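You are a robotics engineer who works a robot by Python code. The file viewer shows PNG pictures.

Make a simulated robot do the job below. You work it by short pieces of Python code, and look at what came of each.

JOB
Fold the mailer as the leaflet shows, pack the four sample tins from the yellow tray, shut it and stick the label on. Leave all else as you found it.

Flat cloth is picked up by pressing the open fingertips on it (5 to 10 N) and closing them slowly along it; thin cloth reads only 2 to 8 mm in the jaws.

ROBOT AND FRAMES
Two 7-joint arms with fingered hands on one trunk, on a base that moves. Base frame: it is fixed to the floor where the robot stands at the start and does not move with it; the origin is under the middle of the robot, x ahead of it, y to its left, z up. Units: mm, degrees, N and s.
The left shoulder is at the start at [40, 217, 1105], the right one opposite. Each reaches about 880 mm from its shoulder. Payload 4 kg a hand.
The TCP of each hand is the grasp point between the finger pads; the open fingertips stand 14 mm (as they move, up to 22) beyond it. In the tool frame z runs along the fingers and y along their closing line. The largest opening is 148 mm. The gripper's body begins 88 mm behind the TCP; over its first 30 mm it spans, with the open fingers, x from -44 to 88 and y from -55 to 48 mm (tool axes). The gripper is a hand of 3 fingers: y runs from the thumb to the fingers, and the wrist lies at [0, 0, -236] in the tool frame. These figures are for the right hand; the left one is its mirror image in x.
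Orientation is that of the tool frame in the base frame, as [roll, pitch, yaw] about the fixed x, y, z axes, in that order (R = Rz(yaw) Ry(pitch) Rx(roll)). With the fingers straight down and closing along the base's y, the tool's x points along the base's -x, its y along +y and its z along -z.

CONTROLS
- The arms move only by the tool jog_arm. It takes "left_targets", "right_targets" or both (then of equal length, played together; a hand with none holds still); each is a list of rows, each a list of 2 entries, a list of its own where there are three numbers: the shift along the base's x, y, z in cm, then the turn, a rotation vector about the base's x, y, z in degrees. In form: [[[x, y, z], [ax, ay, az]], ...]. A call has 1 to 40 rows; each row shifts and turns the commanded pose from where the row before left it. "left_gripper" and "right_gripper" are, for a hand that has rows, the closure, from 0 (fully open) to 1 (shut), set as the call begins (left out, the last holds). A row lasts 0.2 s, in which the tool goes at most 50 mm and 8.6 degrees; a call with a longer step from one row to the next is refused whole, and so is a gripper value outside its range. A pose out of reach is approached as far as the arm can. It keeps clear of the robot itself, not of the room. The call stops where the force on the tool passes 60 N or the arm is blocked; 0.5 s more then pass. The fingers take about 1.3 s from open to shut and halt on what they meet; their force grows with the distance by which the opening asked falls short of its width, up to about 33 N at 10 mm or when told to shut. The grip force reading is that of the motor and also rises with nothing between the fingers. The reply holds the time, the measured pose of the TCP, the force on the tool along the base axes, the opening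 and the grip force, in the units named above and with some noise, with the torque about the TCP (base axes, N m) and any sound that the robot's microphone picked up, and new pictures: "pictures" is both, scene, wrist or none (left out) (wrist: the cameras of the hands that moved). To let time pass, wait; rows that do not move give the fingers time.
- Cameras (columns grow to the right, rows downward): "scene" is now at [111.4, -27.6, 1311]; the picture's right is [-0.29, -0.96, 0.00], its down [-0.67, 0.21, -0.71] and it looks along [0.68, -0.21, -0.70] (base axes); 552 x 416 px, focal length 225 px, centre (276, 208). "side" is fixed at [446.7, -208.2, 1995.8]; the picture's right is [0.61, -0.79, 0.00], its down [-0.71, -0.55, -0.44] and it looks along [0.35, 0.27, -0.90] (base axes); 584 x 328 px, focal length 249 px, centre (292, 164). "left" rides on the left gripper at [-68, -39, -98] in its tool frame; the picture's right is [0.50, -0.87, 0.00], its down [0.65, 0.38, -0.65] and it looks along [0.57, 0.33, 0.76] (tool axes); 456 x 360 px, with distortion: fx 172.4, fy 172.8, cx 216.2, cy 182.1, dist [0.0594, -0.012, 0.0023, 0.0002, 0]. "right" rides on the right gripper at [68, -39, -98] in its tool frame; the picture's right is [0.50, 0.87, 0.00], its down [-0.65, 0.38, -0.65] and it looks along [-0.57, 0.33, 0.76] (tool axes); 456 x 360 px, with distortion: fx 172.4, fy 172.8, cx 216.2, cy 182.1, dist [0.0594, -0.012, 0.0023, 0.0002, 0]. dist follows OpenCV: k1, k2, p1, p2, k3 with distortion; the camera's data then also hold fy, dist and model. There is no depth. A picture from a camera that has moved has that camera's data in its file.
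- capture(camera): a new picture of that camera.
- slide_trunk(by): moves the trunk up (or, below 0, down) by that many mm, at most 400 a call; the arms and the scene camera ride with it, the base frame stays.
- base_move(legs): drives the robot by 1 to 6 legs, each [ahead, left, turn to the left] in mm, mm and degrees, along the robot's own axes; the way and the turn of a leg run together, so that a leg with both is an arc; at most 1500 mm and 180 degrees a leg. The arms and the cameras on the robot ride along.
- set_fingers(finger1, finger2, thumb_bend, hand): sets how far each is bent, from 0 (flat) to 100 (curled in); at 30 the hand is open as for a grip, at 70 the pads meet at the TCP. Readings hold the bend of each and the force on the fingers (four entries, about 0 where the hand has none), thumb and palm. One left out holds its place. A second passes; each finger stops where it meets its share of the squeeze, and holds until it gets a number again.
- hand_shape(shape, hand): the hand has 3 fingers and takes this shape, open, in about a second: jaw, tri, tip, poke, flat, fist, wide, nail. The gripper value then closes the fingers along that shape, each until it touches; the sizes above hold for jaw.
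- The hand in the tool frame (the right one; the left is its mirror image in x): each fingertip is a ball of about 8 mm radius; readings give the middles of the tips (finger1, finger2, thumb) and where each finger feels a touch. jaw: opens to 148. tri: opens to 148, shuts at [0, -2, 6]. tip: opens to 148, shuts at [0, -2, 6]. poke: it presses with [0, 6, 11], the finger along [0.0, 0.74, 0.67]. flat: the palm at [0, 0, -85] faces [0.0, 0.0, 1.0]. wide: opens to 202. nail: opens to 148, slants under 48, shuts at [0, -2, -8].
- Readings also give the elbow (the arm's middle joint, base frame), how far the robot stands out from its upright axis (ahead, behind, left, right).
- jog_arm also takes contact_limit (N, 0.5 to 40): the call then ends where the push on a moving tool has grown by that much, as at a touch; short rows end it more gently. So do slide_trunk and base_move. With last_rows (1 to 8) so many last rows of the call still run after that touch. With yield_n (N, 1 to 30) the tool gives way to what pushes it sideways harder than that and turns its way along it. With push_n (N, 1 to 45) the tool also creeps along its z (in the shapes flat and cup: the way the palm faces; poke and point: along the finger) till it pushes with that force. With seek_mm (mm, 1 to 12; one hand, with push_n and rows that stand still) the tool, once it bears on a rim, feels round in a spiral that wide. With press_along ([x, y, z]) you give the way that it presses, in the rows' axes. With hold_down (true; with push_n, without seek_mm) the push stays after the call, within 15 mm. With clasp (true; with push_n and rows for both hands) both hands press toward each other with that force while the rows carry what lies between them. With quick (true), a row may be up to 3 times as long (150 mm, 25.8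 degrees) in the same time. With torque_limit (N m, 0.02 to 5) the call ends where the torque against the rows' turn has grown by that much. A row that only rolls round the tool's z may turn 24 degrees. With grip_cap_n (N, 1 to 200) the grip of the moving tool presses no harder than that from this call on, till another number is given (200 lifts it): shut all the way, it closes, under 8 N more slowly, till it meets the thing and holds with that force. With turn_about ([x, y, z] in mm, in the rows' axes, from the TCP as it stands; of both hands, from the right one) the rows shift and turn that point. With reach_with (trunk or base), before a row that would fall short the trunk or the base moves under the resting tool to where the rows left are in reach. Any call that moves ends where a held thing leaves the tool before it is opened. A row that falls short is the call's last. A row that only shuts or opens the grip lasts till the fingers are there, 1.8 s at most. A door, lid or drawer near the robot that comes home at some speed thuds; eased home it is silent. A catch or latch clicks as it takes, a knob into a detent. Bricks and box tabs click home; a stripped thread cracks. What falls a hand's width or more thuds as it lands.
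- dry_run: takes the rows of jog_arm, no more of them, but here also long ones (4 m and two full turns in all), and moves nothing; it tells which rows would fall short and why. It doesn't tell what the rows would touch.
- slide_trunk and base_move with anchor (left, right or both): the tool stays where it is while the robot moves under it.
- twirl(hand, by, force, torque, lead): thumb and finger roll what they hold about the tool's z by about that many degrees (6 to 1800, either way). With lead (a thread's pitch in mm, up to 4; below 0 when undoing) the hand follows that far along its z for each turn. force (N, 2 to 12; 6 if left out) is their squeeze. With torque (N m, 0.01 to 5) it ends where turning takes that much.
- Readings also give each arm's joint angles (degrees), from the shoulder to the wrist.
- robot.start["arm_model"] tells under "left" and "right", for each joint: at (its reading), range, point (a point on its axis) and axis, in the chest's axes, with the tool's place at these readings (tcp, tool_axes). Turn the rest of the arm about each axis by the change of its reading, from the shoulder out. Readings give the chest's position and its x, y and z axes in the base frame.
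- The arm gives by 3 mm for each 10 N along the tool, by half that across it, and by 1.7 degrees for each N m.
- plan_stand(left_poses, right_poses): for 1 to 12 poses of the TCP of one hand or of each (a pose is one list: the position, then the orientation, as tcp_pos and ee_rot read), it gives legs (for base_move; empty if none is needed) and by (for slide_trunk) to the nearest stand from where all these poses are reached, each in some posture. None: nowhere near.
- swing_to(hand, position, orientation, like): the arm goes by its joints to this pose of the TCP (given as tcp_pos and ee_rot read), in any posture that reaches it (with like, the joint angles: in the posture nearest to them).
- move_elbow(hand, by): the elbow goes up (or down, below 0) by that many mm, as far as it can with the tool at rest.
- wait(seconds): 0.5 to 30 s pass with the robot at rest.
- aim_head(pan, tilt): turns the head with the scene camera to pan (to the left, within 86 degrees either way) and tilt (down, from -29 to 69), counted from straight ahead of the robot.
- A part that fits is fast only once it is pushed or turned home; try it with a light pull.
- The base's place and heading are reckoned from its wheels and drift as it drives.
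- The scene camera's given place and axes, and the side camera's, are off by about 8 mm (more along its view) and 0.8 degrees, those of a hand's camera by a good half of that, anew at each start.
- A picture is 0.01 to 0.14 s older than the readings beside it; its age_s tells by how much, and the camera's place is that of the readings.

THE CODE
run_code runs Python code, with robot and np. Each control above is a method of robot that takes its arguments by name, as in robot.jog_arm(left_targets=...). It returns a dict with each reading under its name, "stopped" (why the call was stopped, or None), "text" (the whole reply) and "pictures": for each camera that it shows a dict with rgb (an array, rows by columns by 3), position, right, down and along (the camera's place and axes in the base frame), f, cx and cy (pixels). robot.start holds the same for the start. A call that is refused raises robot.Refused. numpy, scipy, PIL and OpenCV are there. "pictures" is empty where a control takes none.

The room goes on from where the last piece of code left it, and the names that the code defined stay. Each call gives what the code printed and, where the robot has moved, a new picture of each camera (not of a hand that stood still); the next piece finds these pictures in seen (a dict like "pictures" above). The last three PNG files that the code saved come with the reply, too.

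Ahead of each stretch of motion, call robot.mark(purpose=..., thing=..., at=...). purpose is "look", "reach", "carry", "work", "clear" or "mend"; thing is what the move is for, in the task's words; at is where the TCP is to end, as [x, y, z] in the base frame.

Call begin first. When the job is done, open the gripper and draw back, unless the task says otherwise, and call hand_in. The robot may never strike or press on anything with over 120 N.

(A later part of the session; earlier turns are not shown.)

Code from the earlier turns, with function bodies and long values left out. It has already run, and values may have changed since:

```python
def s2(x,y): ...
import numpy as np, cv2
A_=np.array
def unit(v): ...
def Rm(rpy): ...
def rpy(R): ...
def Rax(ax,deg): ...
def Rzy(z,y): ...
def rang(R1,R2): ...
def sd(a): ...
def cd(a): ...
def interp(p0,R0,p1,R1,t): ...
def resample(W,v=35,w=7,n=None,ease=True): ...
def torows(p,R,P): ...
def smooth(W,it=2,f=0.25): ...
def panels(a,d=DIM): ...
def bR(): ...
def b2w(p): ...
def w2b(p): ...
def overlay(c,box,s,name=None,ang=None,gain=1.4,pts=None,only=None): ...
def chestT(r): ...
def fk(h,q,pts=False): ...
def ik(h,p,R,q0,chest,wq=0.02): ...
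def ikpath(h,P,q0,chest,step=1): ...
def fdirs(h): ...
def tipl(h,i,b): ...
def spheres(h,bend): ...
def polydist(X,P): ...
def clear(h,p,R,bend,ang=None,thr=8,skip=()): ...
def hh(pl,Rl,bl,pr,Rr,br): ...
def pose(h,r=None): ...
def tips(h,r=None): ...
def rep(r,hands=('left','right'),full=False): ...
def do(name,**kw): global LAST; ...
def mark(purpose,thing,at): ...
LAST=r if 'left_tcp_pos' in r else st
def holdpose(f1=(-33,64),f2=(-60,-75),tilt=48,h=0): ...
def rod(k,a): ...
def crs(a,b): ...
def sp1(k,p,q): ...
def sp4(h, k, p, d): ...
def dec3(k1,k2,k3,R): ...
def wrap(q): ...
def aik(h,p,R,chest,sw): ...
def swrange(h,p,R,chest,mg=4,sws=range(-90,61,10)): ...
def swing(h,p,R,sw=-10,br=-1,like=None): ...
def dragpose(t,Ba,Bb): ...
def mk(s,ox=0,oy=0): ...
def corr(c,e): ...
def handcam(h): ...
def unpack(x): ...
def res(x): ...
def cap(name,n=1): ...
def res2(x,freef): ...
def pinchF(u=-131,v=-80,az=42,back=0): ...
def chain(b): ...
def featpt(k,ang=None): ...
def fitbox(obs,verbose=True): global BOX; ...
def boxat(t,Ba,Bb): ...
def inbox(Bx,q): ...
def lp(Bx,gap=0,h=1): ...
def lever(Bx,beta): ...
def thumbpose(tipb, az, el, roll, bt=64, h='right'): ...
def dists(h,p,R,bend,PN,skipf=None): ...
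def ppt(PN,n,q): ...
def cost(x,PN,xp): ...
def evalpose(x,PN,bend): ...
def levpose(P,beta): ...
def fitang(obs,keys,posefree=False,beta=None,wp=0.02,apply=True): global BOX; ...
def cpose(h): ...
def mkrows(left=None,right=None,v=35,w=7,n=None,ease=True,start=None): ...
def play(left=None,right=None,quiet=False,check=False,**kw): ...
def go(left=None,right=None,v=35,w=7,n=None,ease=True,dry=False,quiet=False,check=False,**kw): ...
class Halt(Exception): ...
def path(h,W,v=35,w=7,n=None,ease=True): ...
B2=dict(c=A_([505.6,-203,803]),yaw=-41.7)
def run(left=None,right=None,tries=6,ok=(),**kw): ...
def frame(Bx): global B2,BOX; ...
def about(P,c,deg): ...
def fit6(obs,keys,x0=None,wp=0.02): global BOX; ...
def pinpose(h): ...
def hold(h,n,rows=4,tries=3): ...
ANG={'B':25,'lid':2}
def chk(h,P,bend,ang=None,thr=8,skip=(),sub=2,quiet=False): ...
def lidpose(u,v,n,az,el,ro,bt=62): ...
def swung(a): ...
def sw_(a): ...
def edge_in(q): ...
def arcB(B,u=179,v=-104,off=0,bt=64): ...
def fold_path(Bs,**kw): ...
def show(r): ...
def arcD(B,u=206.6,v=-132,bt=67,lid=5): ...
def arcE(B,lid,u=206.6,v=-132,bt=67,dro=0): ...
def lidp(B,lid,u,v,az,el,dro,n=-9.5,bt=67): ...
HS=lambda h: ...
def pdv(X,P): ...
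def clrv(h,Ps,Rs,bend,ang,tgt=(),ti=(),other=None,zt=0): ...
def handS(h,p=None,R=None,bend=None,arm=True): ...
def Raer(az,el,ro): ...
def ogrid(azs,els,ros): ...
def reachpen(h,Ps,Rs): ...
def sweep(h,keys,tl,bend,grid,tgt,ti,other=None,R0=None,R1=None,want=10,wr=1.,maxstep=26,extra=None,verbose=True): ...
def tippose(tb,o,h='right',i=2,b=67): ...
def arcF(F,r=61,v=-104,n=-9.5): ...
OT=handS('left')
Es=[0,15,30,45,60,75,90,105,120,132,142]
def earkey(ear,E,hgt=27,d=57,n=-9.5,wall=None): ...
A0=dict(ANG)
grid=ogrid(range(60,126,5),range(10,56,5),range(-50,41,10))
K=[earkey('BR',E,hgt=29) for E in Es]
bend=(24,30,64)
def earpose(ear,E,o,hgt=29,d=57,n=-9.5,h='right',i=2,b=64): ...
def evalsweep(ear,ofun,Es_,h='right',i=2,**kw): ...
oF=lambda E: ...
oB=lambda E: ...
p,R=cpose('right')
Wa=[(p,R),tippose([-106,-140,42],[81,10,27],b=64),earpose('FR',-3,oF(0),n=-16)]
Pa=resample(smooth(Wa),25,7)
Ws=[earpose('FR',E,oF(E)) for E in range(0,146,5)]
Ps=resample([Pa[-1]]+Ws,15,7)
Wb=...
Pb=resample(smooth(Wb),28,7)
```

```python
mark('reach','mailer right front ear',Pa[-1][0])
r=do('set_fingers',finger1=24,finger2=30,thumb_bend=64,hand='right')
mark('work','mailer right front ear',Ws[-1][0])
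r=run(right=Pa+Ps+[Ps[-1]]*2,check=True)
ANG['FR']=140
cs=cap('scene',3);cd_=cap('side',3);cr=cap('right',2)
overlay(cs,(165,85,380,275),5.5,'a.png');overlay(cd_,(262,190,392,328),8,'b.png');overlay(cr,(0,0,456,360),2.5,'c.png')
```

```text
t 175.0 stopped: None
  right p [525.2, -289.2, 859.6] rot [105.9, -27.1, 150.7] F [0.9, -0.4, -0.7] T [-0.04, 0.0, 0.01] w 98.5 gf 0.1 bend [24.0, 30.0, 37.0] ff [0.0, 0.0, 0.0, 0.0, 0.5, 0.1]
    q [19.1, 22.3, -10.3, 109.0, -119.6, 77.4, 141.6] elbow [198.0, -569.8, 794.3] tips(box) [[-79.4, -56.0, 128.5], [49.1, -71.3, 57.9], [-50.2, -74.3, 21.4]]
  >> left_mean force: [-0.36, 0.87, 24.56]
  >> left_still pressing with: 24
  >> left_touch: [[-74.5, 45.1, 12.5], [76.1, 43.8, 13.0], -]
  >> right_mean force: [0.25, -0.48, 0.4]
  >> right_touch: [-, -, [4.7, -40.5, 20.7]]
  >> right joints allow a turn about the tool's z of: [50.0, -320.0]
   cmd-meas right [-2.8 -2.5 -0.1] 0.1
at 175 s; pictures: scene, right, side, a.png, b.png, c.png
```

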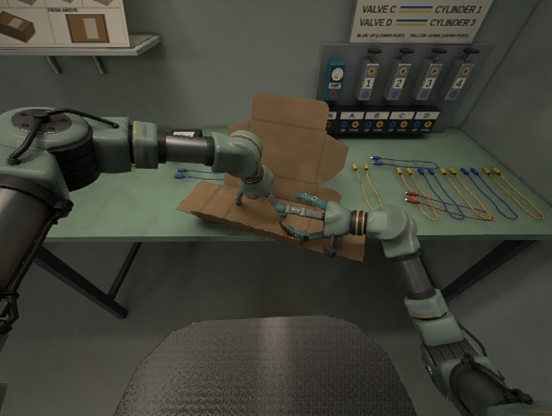

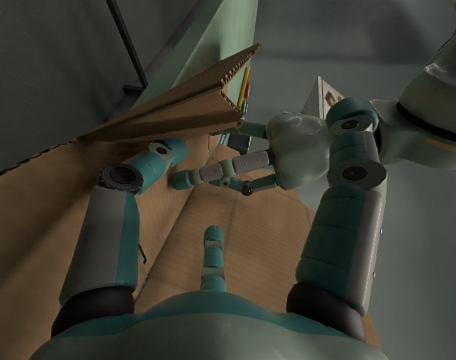

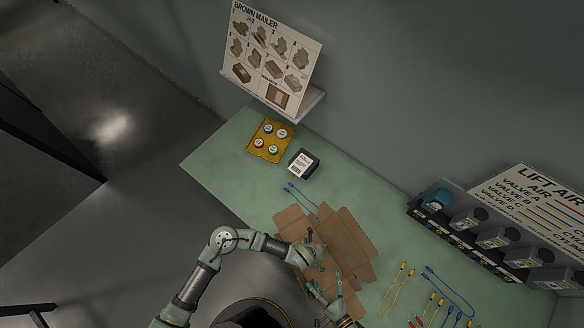

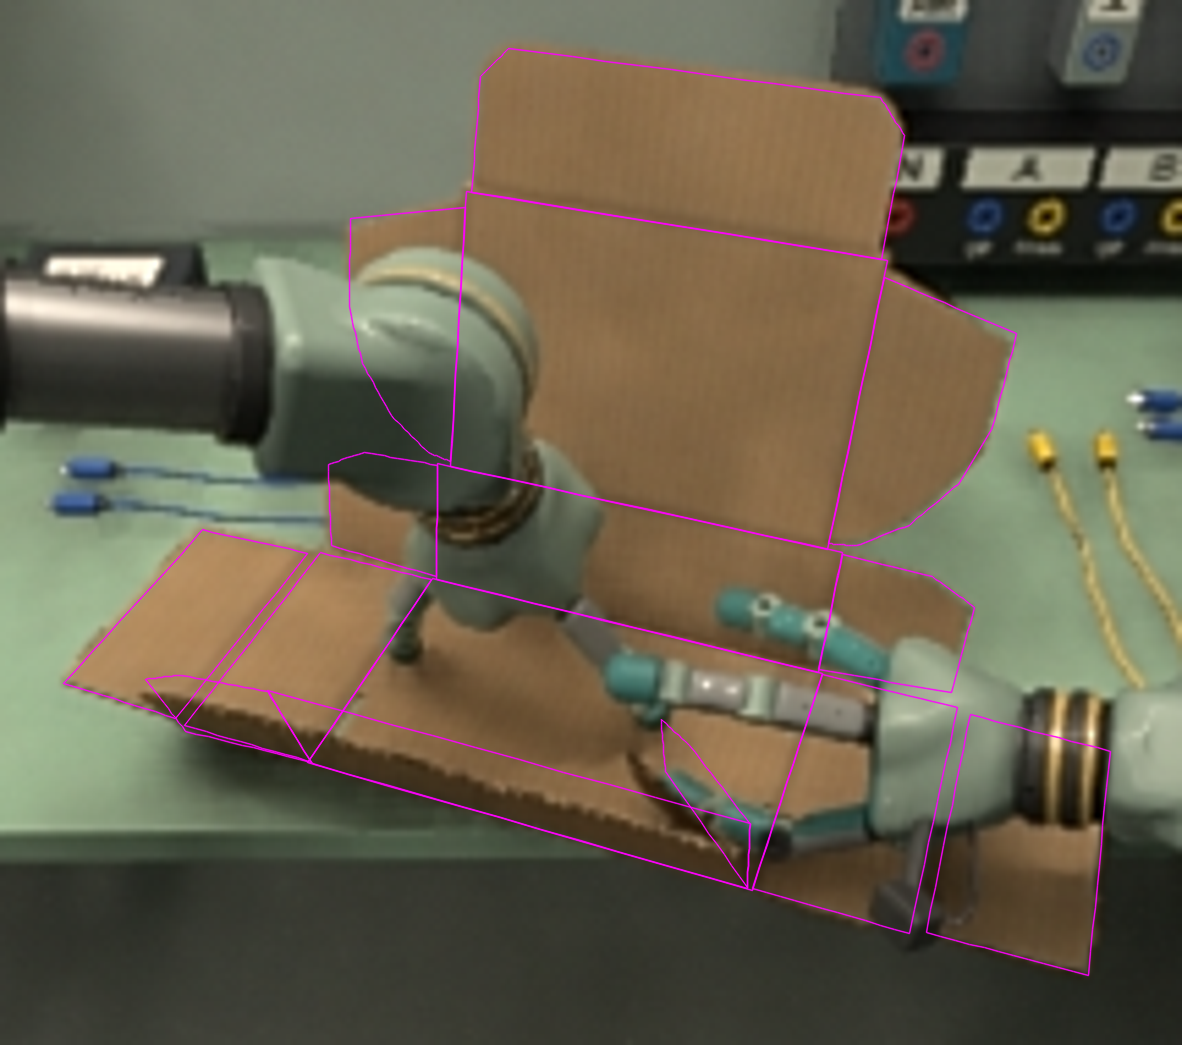

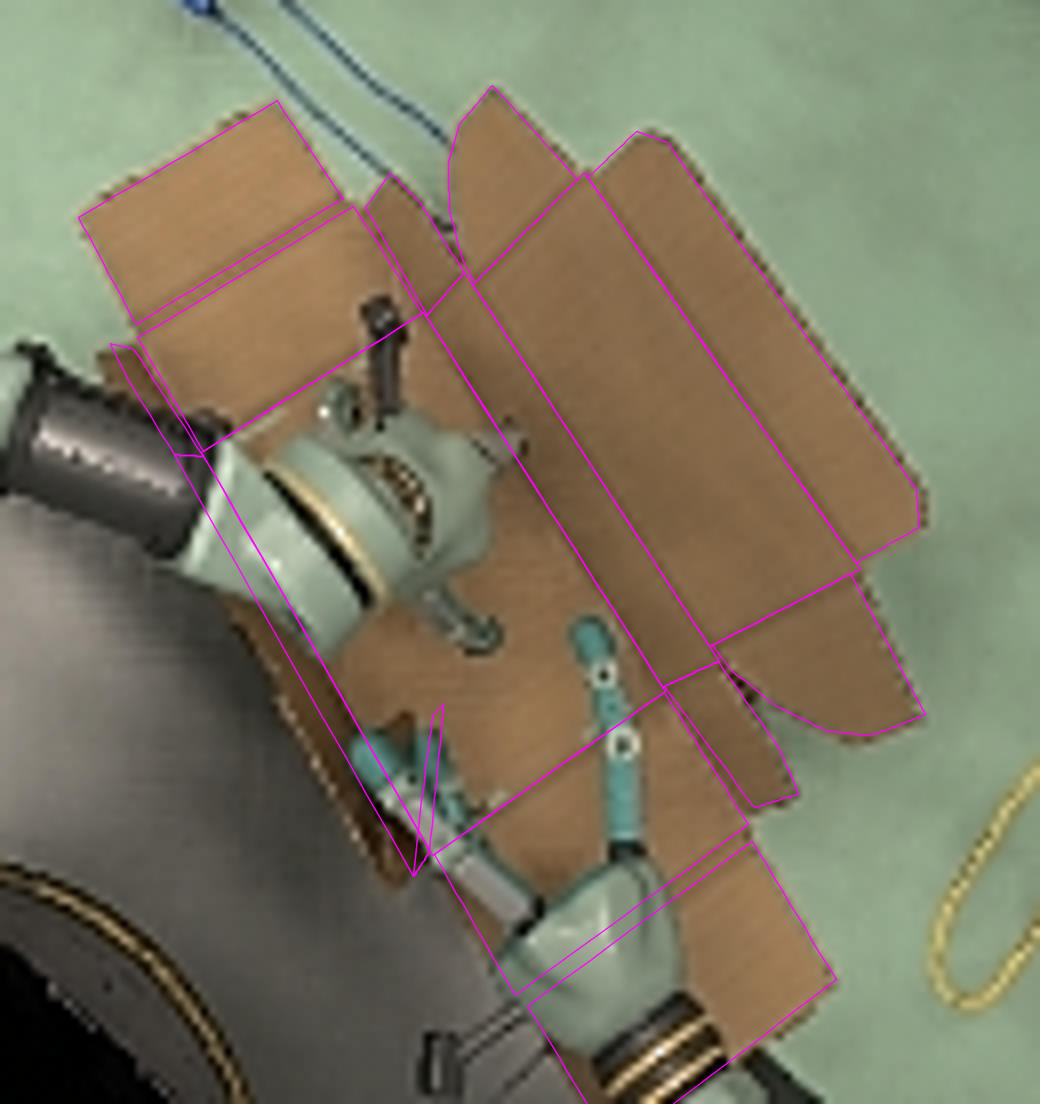

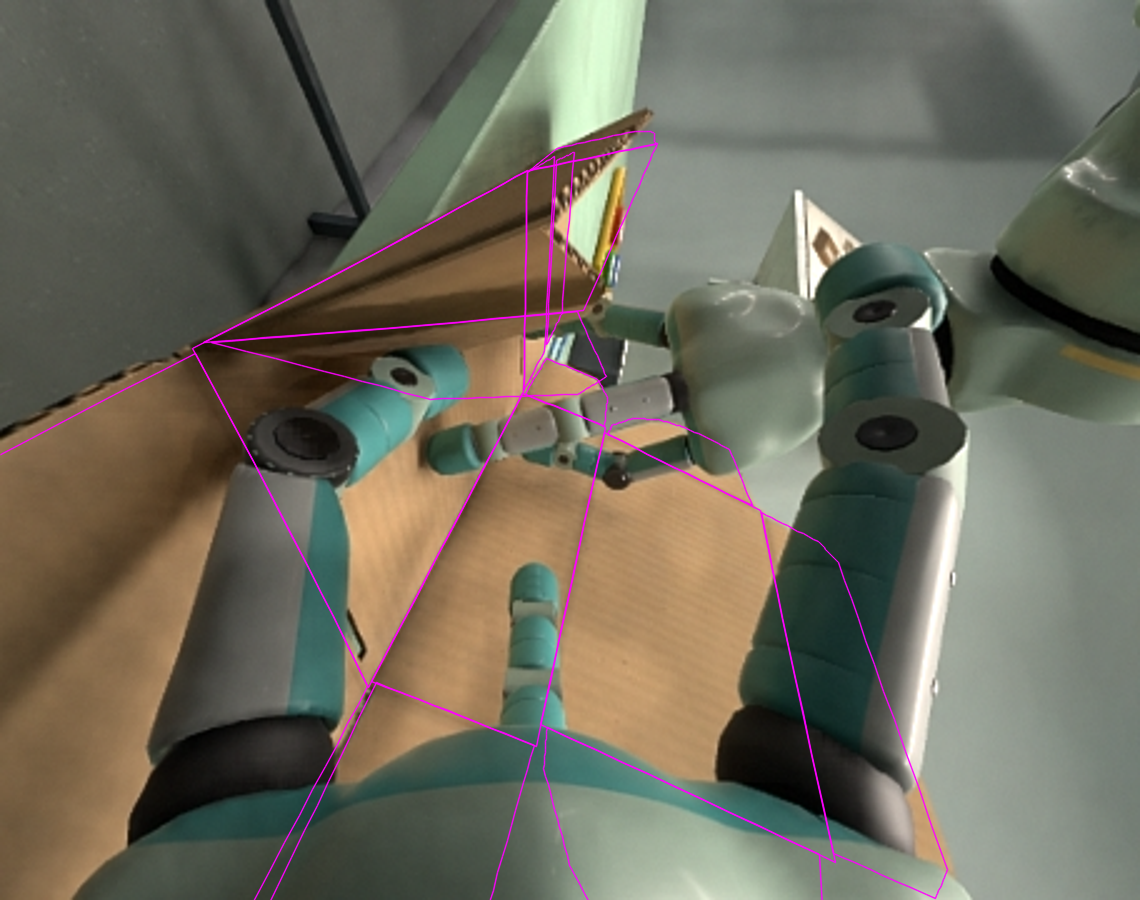

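```python
Wb=[cpose('right')]+[earpose('FR',E,oF(E),n=-10) for E in (130,110,90)]+[tippose([-24,-168,40],[92,15,30],b=64),tippose([-20,-212,40],[94,16,32],b=64)]
Pb=resample(smooth(Wb),25,7)
mark('clear','mailer right front ear',Pb[-1][0])
r=run(right=Pb,check=True);print(r['right_fingertips'])
ANG.update({'FR':85,'F':70})
cs=cap('scene',3);cd_=cap('side',3);cr=cap('right',2)
overlay(cs,(165,85,380,275),5.5,'a.png');overlay(cd_,(262,190,392,328),8,'b.png');overlay(cr,(0,0,456,360),2.5,'c.png')
```

```text
t 177.2 stopped: None
  right p [496.2, -424.2, 861.6] rot [108.8, -30.6, 152.3] F [0.2, 0.0, 0.1] T [-0.02, -0.02, 0.04] w 92.6 gf 0.1 bend [24.0, 30.0, 66.0] ff [0.0, 0.0, 0.0, 0.1, 0.2, 0.1]
    q [15.4, 37.3, -0.2, 102.1, -102.4, 88.7, 128.0] elbow [163.7, -658.5, 833.6] tips(box) [[-52.5, -191.8, 132.7], [71.8, -203.2, 54.3], [-25.2, -208.6, 31.2]]
  >> left_still pressing with: 24
  >> left_touch: [[-75.4, 44.1, 12.8], [75.8, 45.7, 12.8], -]
  >> right joints allow a turn about the tool's z of: [80.0, -300.0]
   cmd-meas right [-0.8 -2.1  0. ] 0.1
[[76.6, 44.1, 2.9], [-70.8, 40.8, 5.5], [0.0, -29.2, 13.1]]
at 177 s; pictures: scene, right, side, a.png, b.png, c.png
```

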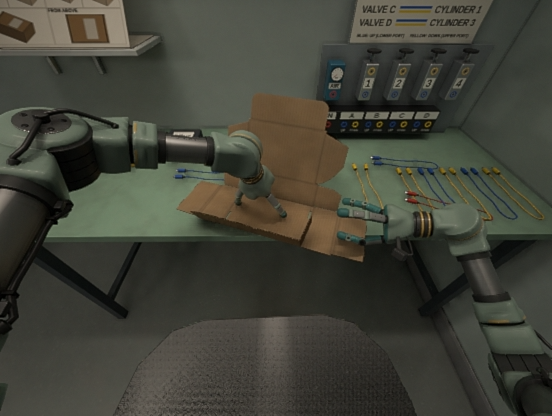

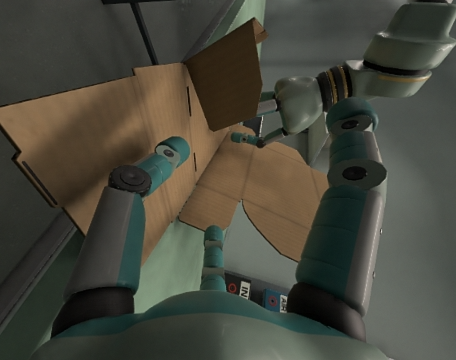

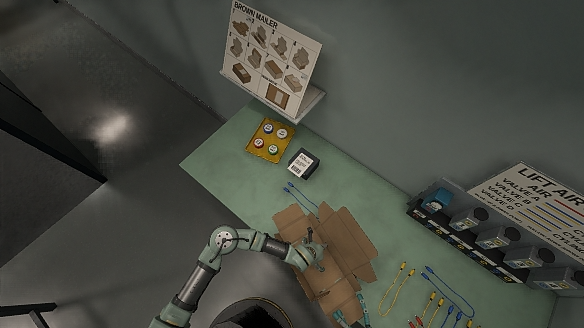

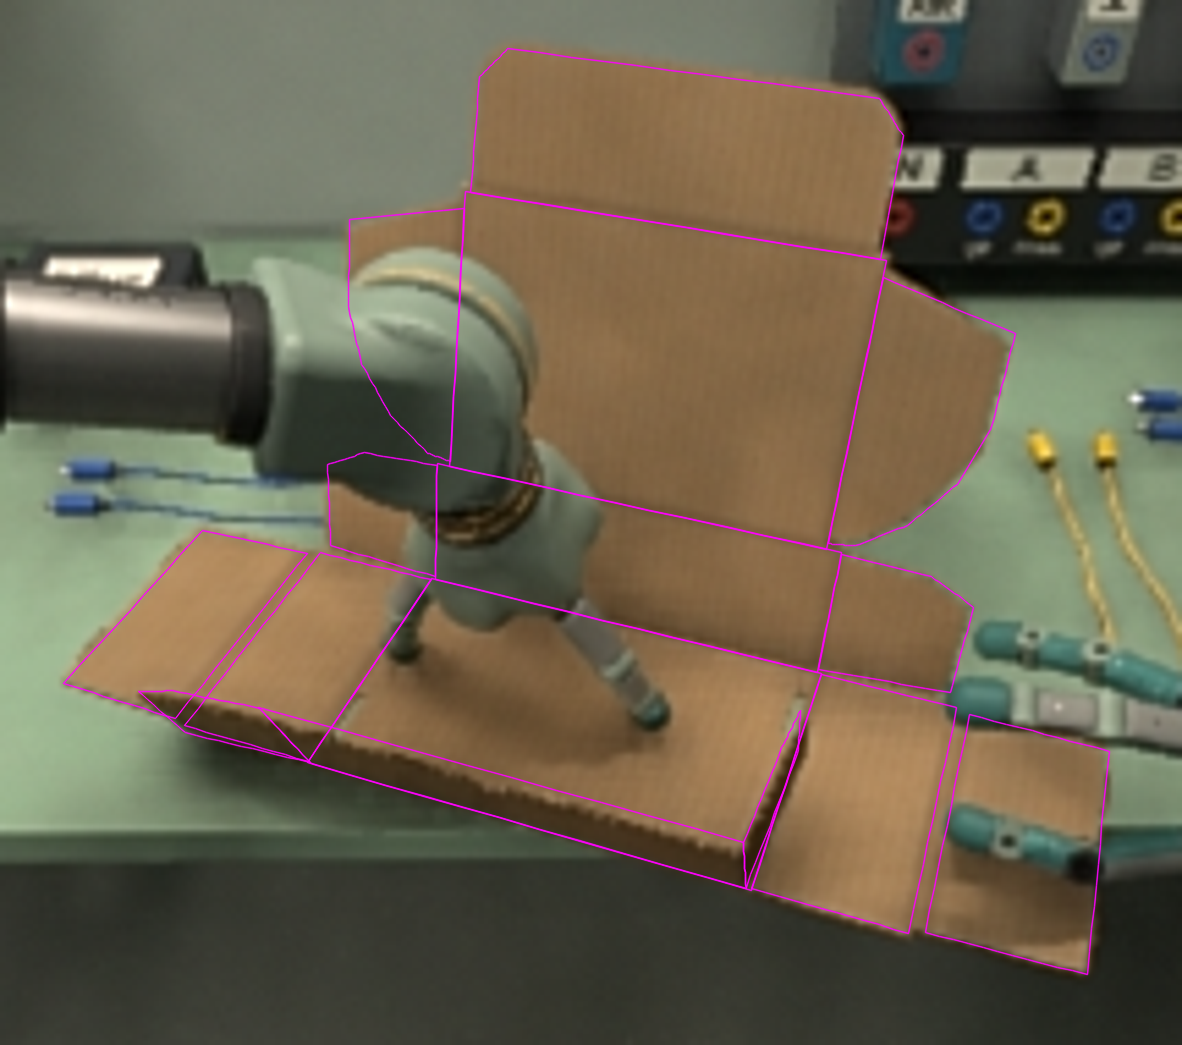

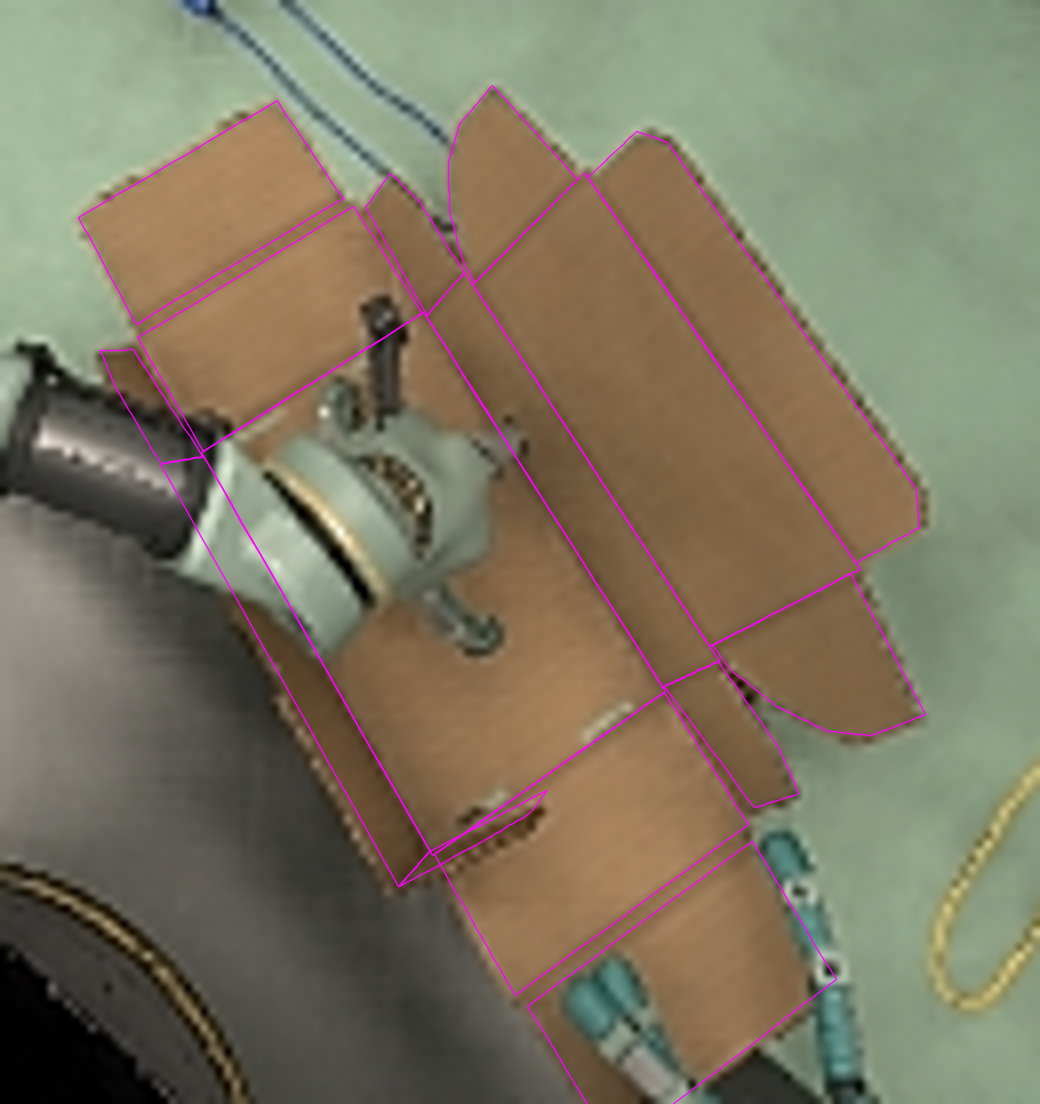

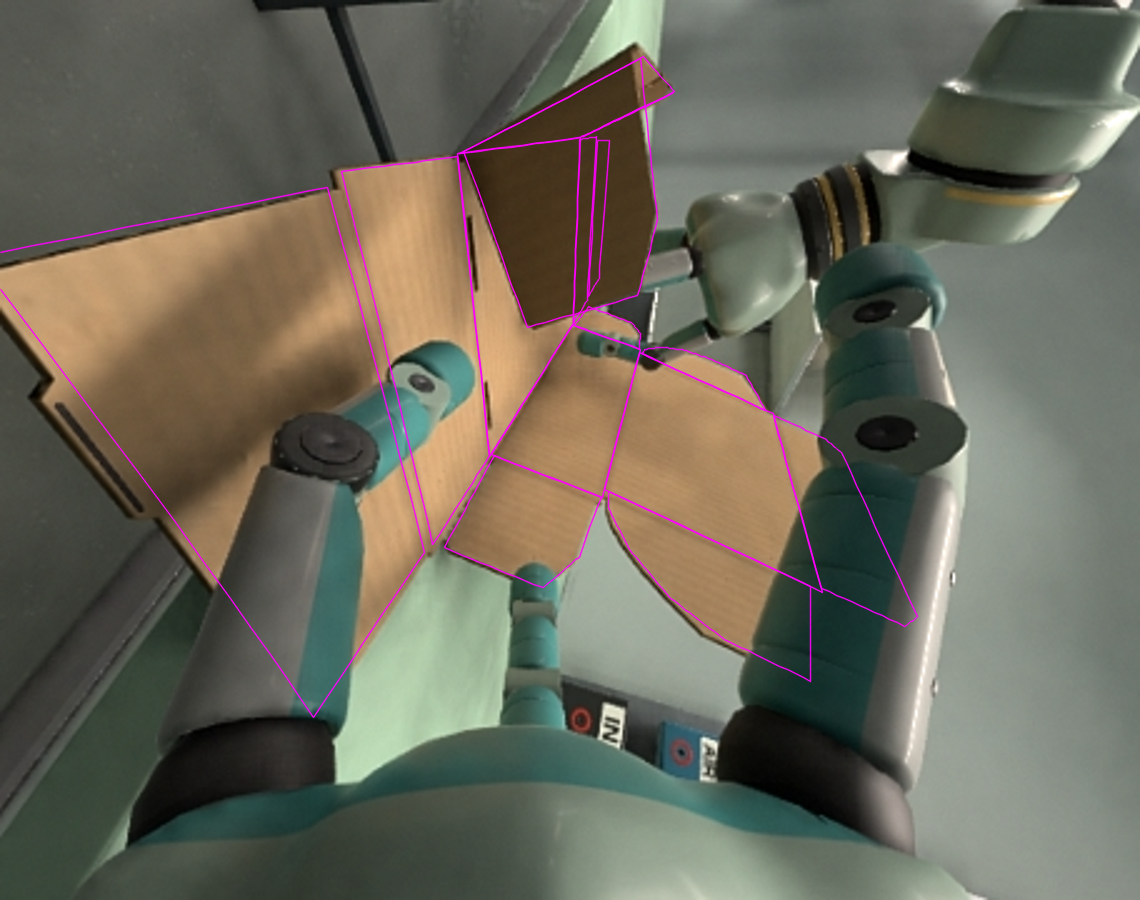

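```python
ANG.update({'FR':80,'F':68})
oB=lambda E:[np.interp(E,[0,100],[103,98]),np.interp(E,[0,60],[19,15]),33]
evalsweep('BR',oB,Es,hgt=34)
Wb=[cpose('right'),tippose([30,-222,42],[97,18,32],b=64),tippose([116,-220,36],oB(0),b=64),earpose('BR',-4,oB(0),n=-18,hgt=34)]
Pb=resample(smooth(Wb),30,7);chk('right',Pb,(24,30,58),thr=16)
mark('reach','mailer right back ear',Pb[-1][0])
r=run(right=Pb,check=True);print(r['right_fingertips'])
cs=cap('scene',3);cd_=cap('side',3);cr=cap('right',2)
overlay(cs,(165,85,420,275),4.7,'a.png');overlay(cr,(0,0,456,360),2.5,'c.png')
```

```text
0 9 f2.2 | 15 10 f2.2 | 30 12 f2.2 | 45 13 f2.2 | 60 14 f2.2 | 75 14 f2.2 | 90 14 f1.1 | 105 9 f1.1 | 120 4 f1.0 | 132 3 f1.0 | 142 3 f1.0 | 
  chk right 7 {'BR:f2.2': (4.9, 6.0), 'BR:tip2': (5.7, 6.0), 'BR:tip1': (9.2, 0.5), 'table:f2.2': (11.6, 6.0), 'table:tip2': (11.6, 6.0), 'table:f2.1': (12.6, 6.0), 'BR:f2.1': (13.3, 6.0), 'BR:f1.2': (14.6, 0.5)}
t 179.8 stopped: None
  right p [629.6, -432.1, 848.6] rot [112.3, -31.0, 159.2] F [-0.2, -0.3, -0.7] T [0.0, 0.0, 0.05] w 92.6 gf 0.1 bend [24.0, 30.0, 66.0] ff [0.1, 0.0, 0.0, 0.0, 0.1, 0.0]
    q [49.6, 32.3, -24.6, 52.9, -102.7, 103.6, 98.4] elbow [315.2, -621.9, 923.3] tips(box) [[71.9, -152.4, 119.1], [196.1, -149.1, 39.7], [101.0, -170.3, 18.2]]
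  >> left_still pressing with: 24
  >> left_touch: [[-75.2, 45.2, 13.3], [76.2, 44.6, 13.1], -]
  >> right joints allow a turn about the tool's z of: [80.0, -270.0]
   cmd-meas right [-0.9 -2.3  0.2] 0.1
[[76.6, 44.1, 2.9], [-70.8, 40.8, 5.5], [0.0, -29.2, 13.1]]
at 180 s; pictures: scene, right, side, a.png, c.png
```

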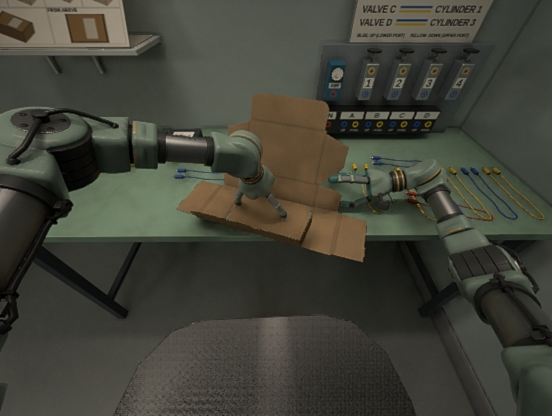

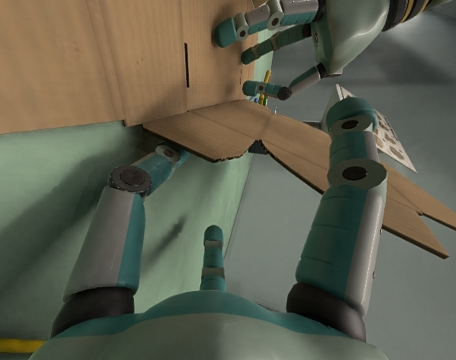

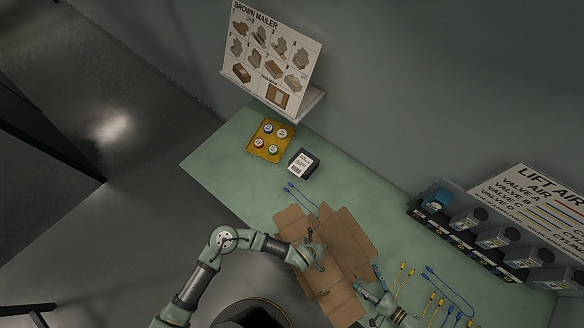

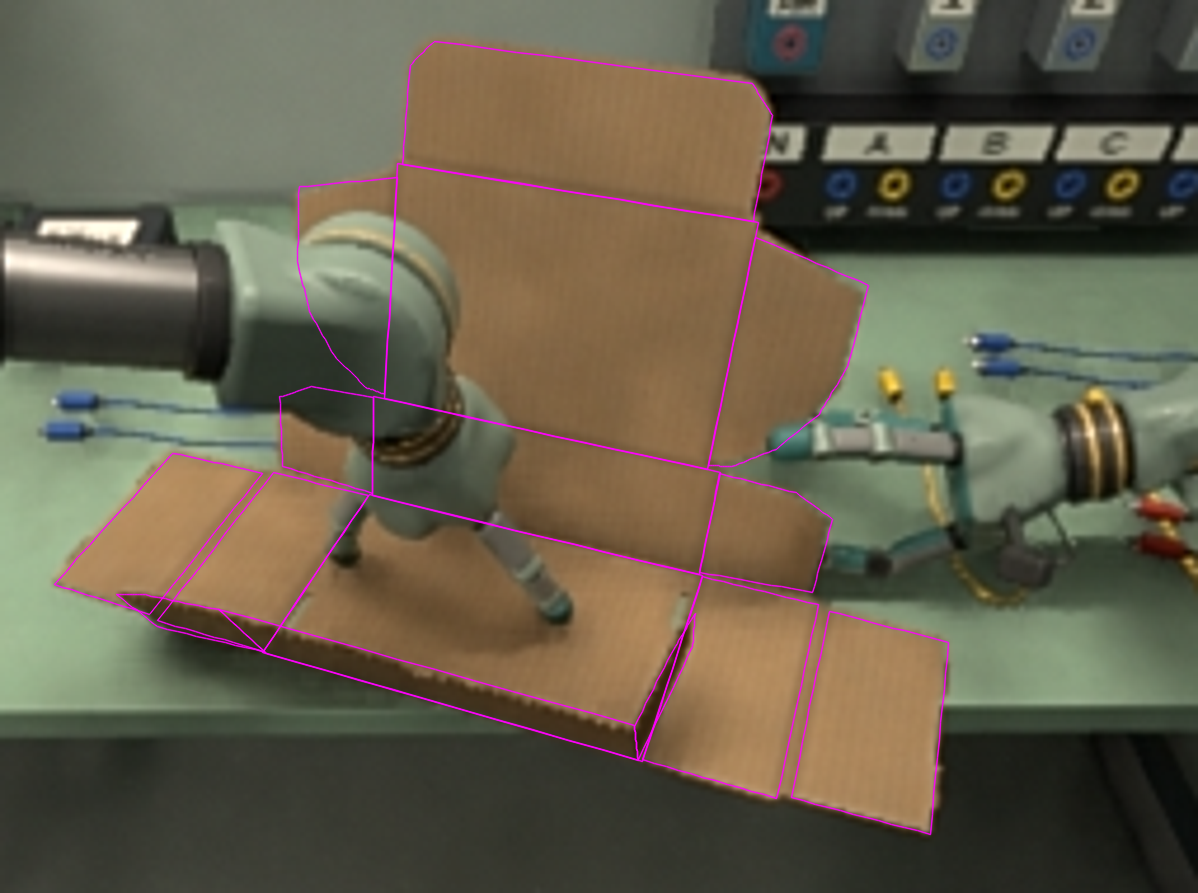

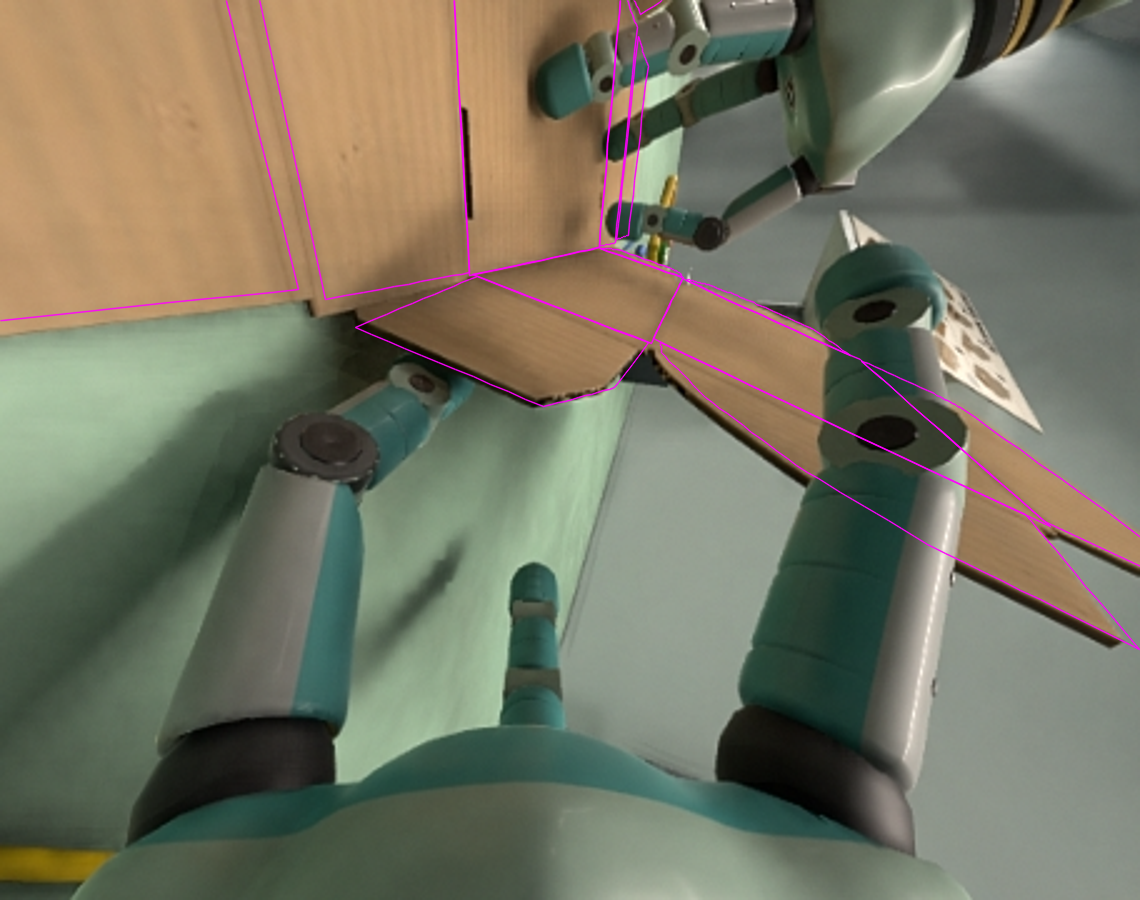

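```python
tl=A_(LAST['right_fingertips'][2],float)
def ep(ear,E,o,tl,**kw):
    R=Raer(*o);return b2w(earkey(ear,E,**kw)[0])-R@tl,R
Ws=[ep('BR',E,oB(E),tl,hgt=30) for E in range(0,151,5)]
for E in (0,60,120,135,150): print(E,clear('right',*ep('BR',E,oB(E),tl,hgt=30),(24,30,58),{**ANG,'BR':E},thr=9))
Ps=path('right',Ws,v=15,w=7)
mark('work','mailer right back ear',Ws[-1][0])
r=run(right=Ps+[Ps[-1]]*2,check=True);print(r['right_fingertips'])
ANG['BR']=148
cs=cap('scene',3);cd_=cap('side',3);cr=cap('right',2)
overlay(cs,(165,85,380,275),5.5,'a.png');overlay(cd_,(262,190,392,328),8,'b.png');overlay(cr,(0,0,456,360),2.5,'c.png')
```

```text
0 {'BR:f2.2': 0.1, 'BR:tip2': 0.4}
60 {'BR:f2.2': 6.7, 'BR:tip2': 1.7}
120 {'BR:f2.2': 6.9, 'BR:tip2': 1.9, 'DR:f1.0': 4.0}
135 {'BR:f2.2': 5.8, 'BR:tip2': 1.8, 'DR:f1.0': 2.6}
150 {'BR:f2.2': 4.2, 'BR:tip2': 1.5, 'DR:f1.0': 4.5, 'DR:palm': 0.0, 'DR:body-120': 4.8}
t 182.8 stopped: None
  right p [616.5, -321.6, 867.0] rot [108.0, -31.7, 156.3] F [-0.6, 0.0, 0.7] T [0.02, 0.01, 0.01] w 92.7 gf 0.1 bend [24.0, 30.0, 66.0] ff [0.0, 0.1, 0.0, 0.1, 0.6, 0.0]
    q [38.8, 23.5, -16.0, 77.6, -109.1, 88.2, 124.1] elbow [289.6, -575.0, 859.8] tips(box) [[21.2, -55.5, 139.2], [144.5, -58.1, 58.4], [47.6, -69.3, 36.9]]
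  >> left_mean force: [0.05, 0.91, 24.46]
  >> left_still pressing with: 24
  >> left_touch: [[-74.3, 44.7, 14.2], [75.8, 45.2, 12.0], -]
  >> right_mean force: [-0.19, -0.39, 0.65]
  >> right_touch: [-, -, [-6.5, -27.2, 16.7]]
  >> right joints allow a turn about the tool's z of: [50.0, -290.0]
   cmd-meas right [-0.2 -3.3  1.5] 0.3
[[76.6, 44.1, 2.9], [-70.8, 40.8, 5.5], [0.0, -29.2, 13.1]]
at 183 s; pictures: scene, right, side, a.png, b.png, c.png
```

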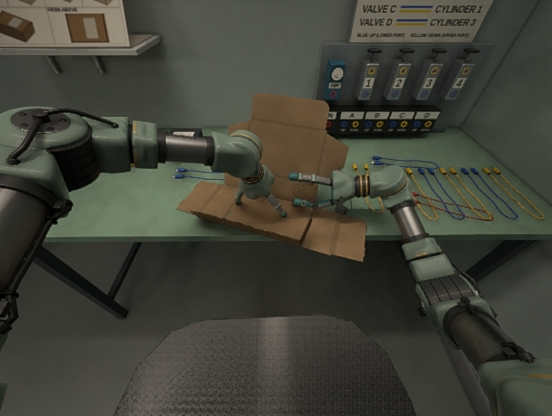

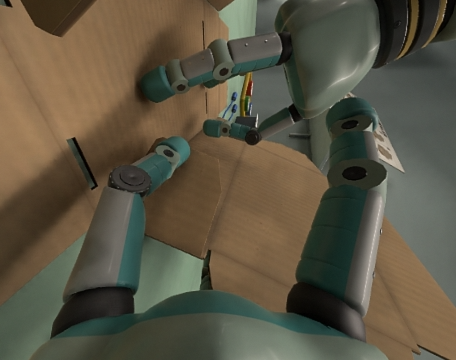

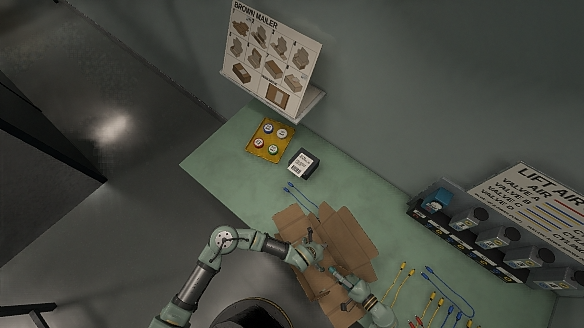

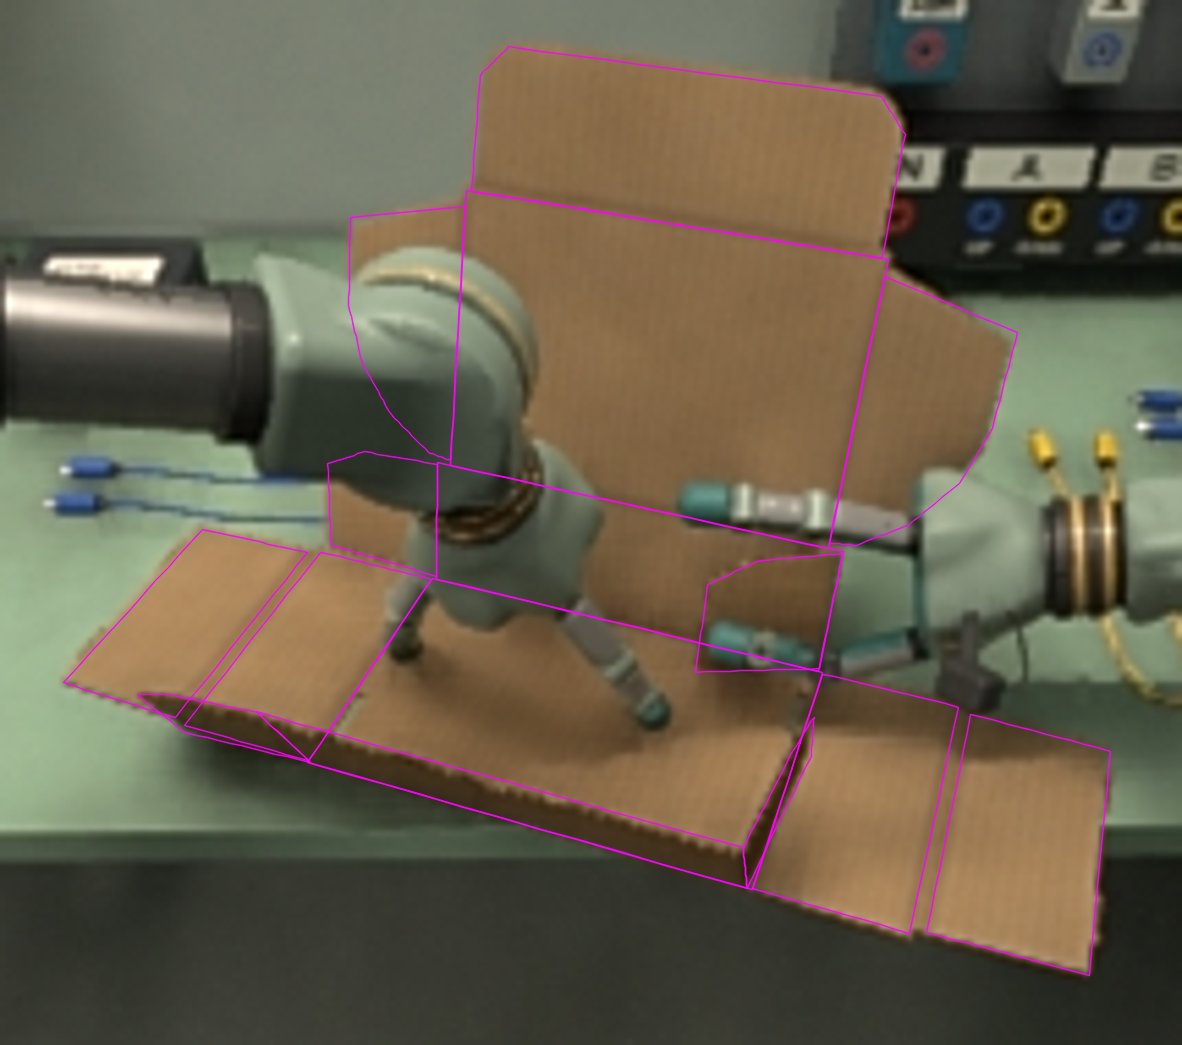

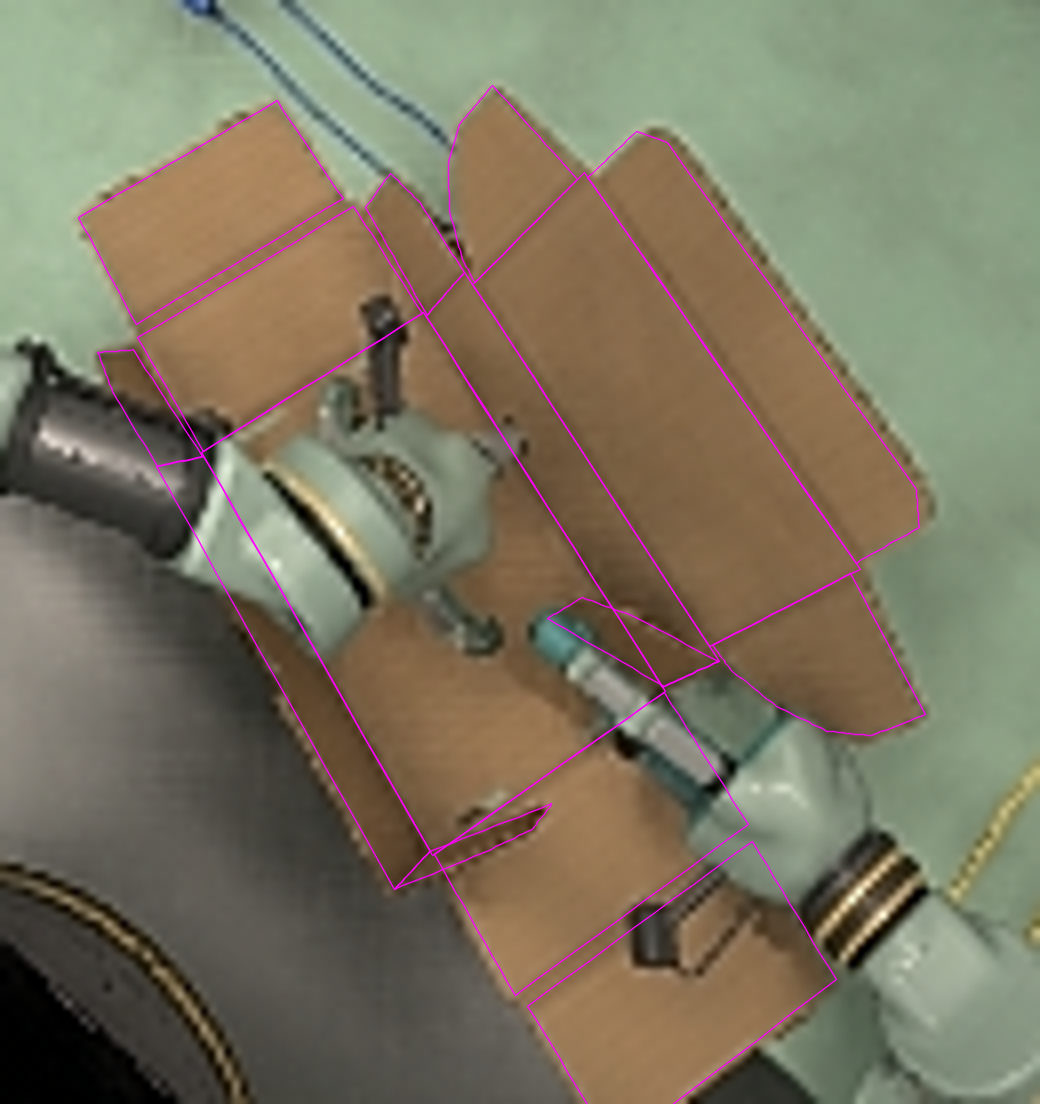

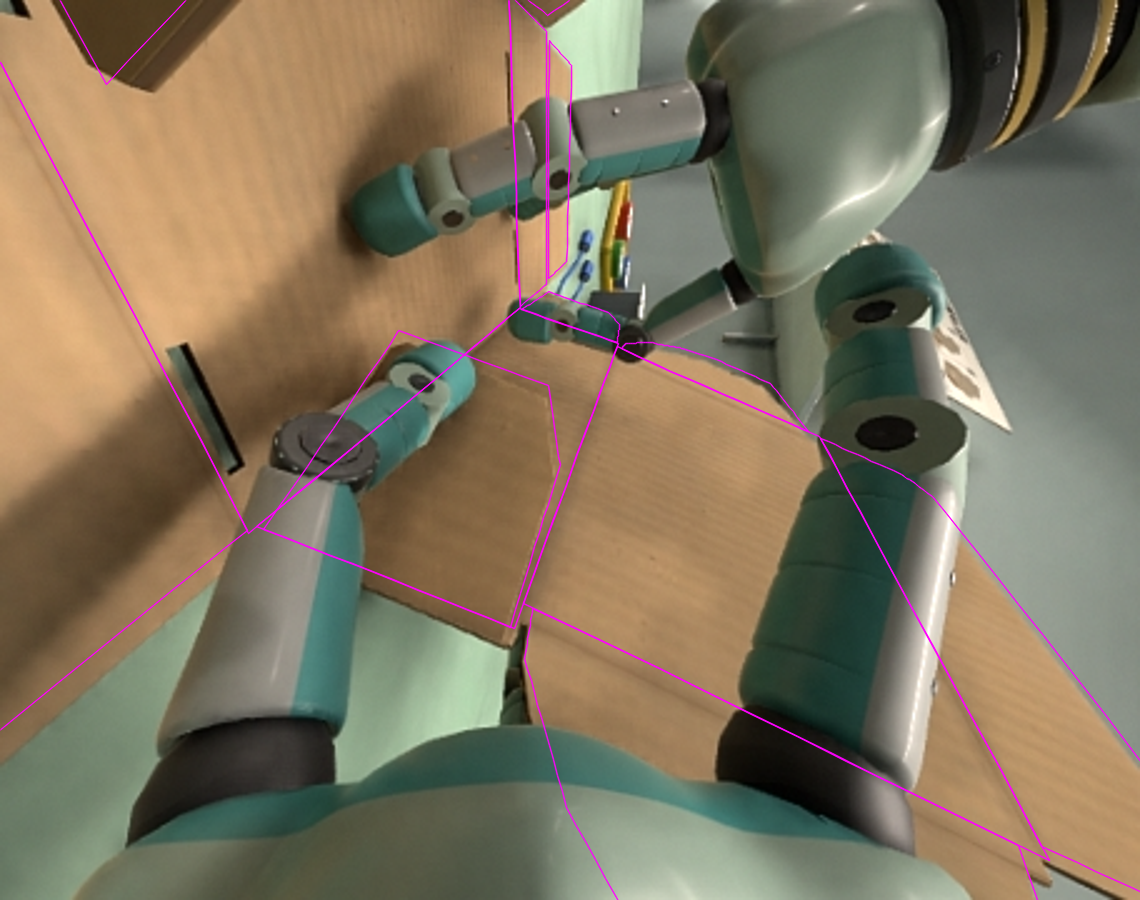

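```python
ANG['BR']=80
def pinS(S,ph,el,side='R',u=-20,d=55,az=None,ro=0,off=0):
    t=-1 if side=='R' else 1;a={**ANG,'S'+side:S,'I'+side:ph}
    R=Raer((90*-t) if az is None else az,el,ro);return inbox(B2,ppt(panels(a),'I'+side,[u,t*(201.8+d),off]))-R@A_([0,-2,6.]),R
KS=[(0,0,0),(0,3,15),(1,10,30),(3,25,45),(5,45,60),(7,70,72),(7,95,86),(5,120,102),(20,100,100),(40,75,96),(60,55,95),(78,38,96),(90,26,97)]
for S,ph,el in KS:
    p,R=pinS(S,ph,el);a={**ANG,'SR':S,'IR':ph}
    c,am,N=clrv('right',p[None],R[None],(69,69,69),a,('IR',),(0,1,2),OT)
    print(S,ph,el,p.round(),int(c[0]),N[am[0]],hh(*pose('left'),(31,30,69),p,R,(70,70,70)),swrange('right',p,R,chestT(LAST))[:95])
```

```text
0 0 0 [ 468. -466.  805.] 8 f0.2 (202, 'tip1', 'tip1') + ###############3  - #######5555####3 [5, 50, -17, 89, -53, 68, 61] [3, 38, 1, 89, 151, -82, -
0 3 15 [ 468. -465.  810.] 9 f0.2 (200, 'tip1', 'tip1') + ##############33  - #########555##33 [6, 55, -15, 100, -70, 62, 84] [4, 42, 2, 100, 134, -81,
1 10 30 [ 469. -464.  820.] 9 f2.2 (197, 'tip1', 'tip1') + 5############333  - 6##########55333 [13, 60, -18, 108, -90, 65, 106] [10, 53, -8, 108, 123, 
3 25 45 [ 472. -457.  840.] 9 f2.2 (192, 'f1.2', 'tip1') + .65#########3333  - .6##########3333 [30, 62, -30, 115, -107, 76, 124] [30, 62, -30, 115, 115
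5 45 60 [ 477. -443.  861.] 9 f0.2 (180, 'f1.2', 'tip1') + ...5#########333  - ...##########333 [65, 63, -65, 117, -113, 82, 138] [65, 63, -65, 117, 114
7 70 72 [ 487. -419.  877.] 7 f0.1 (158, 'f1.2', 'tip1') + ....5########333  - ....6########333 [90, 54, -90, 115, -112, 86, 147] [90, 54, -90, 115, 117
7 95 86 [ 497. -394.  878.] 5 f0.1 (126, 'body-240', 'body-240') + ......5#######33  - ......########33 [101, 40, -103, 108, -112, 93, 150] [101, 40, -103, 108,
5 120 102 [ 505. -373.  867.] 4 f0.1 (39, 'body-240', 'body-240') + .......5#######3  - .......6#######3 [104, 25, -112, 97, -111, 103, 147] [104, 25, -112, 97, 
20 100 100 [ 505. -373.  889.] 4 f0.1 (55, 'body-240', 'body-240') + .......5#######3  - .......6#######3 [106, 26, -111, 98, -109, 102, 147] [106, 26, -111, 98, 
40 75 96 [ 509. -364.  914.] 5 f0.1 (73, 'body-240', 'body-210') + .......5#######3  - .......########3 [110, 27, -111, 98, -105, 99, 147] [110, 27, -111, 98, 1
60 55 95 [ 517. -344.  931.] 4 f0.1 (60, 'body-240', 'body-120') + .......5#######3  - .......########3 [110, 25, -109, 95, -103, 100, 146] [110, 25, -109, 95, 
78 38 96 [ 526. -322.  939.] 4 f0.1 (35, 'body-240', 'palm') + .......5#######3  - .......########3 [110, 21, -108, 90, -104, 104, 144] [110, 21, -108, 90, 
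90 26 97 [ 532. -307.  940.] 5 f0.1 (17, 'body-240', 'palm') + .......5#######3  - .......6#######3 [109, 17, -107, 87, -105, 106, 143] [109, 17, -107, 87,
at 183 s; pictures: none, as the robot has not moved
```

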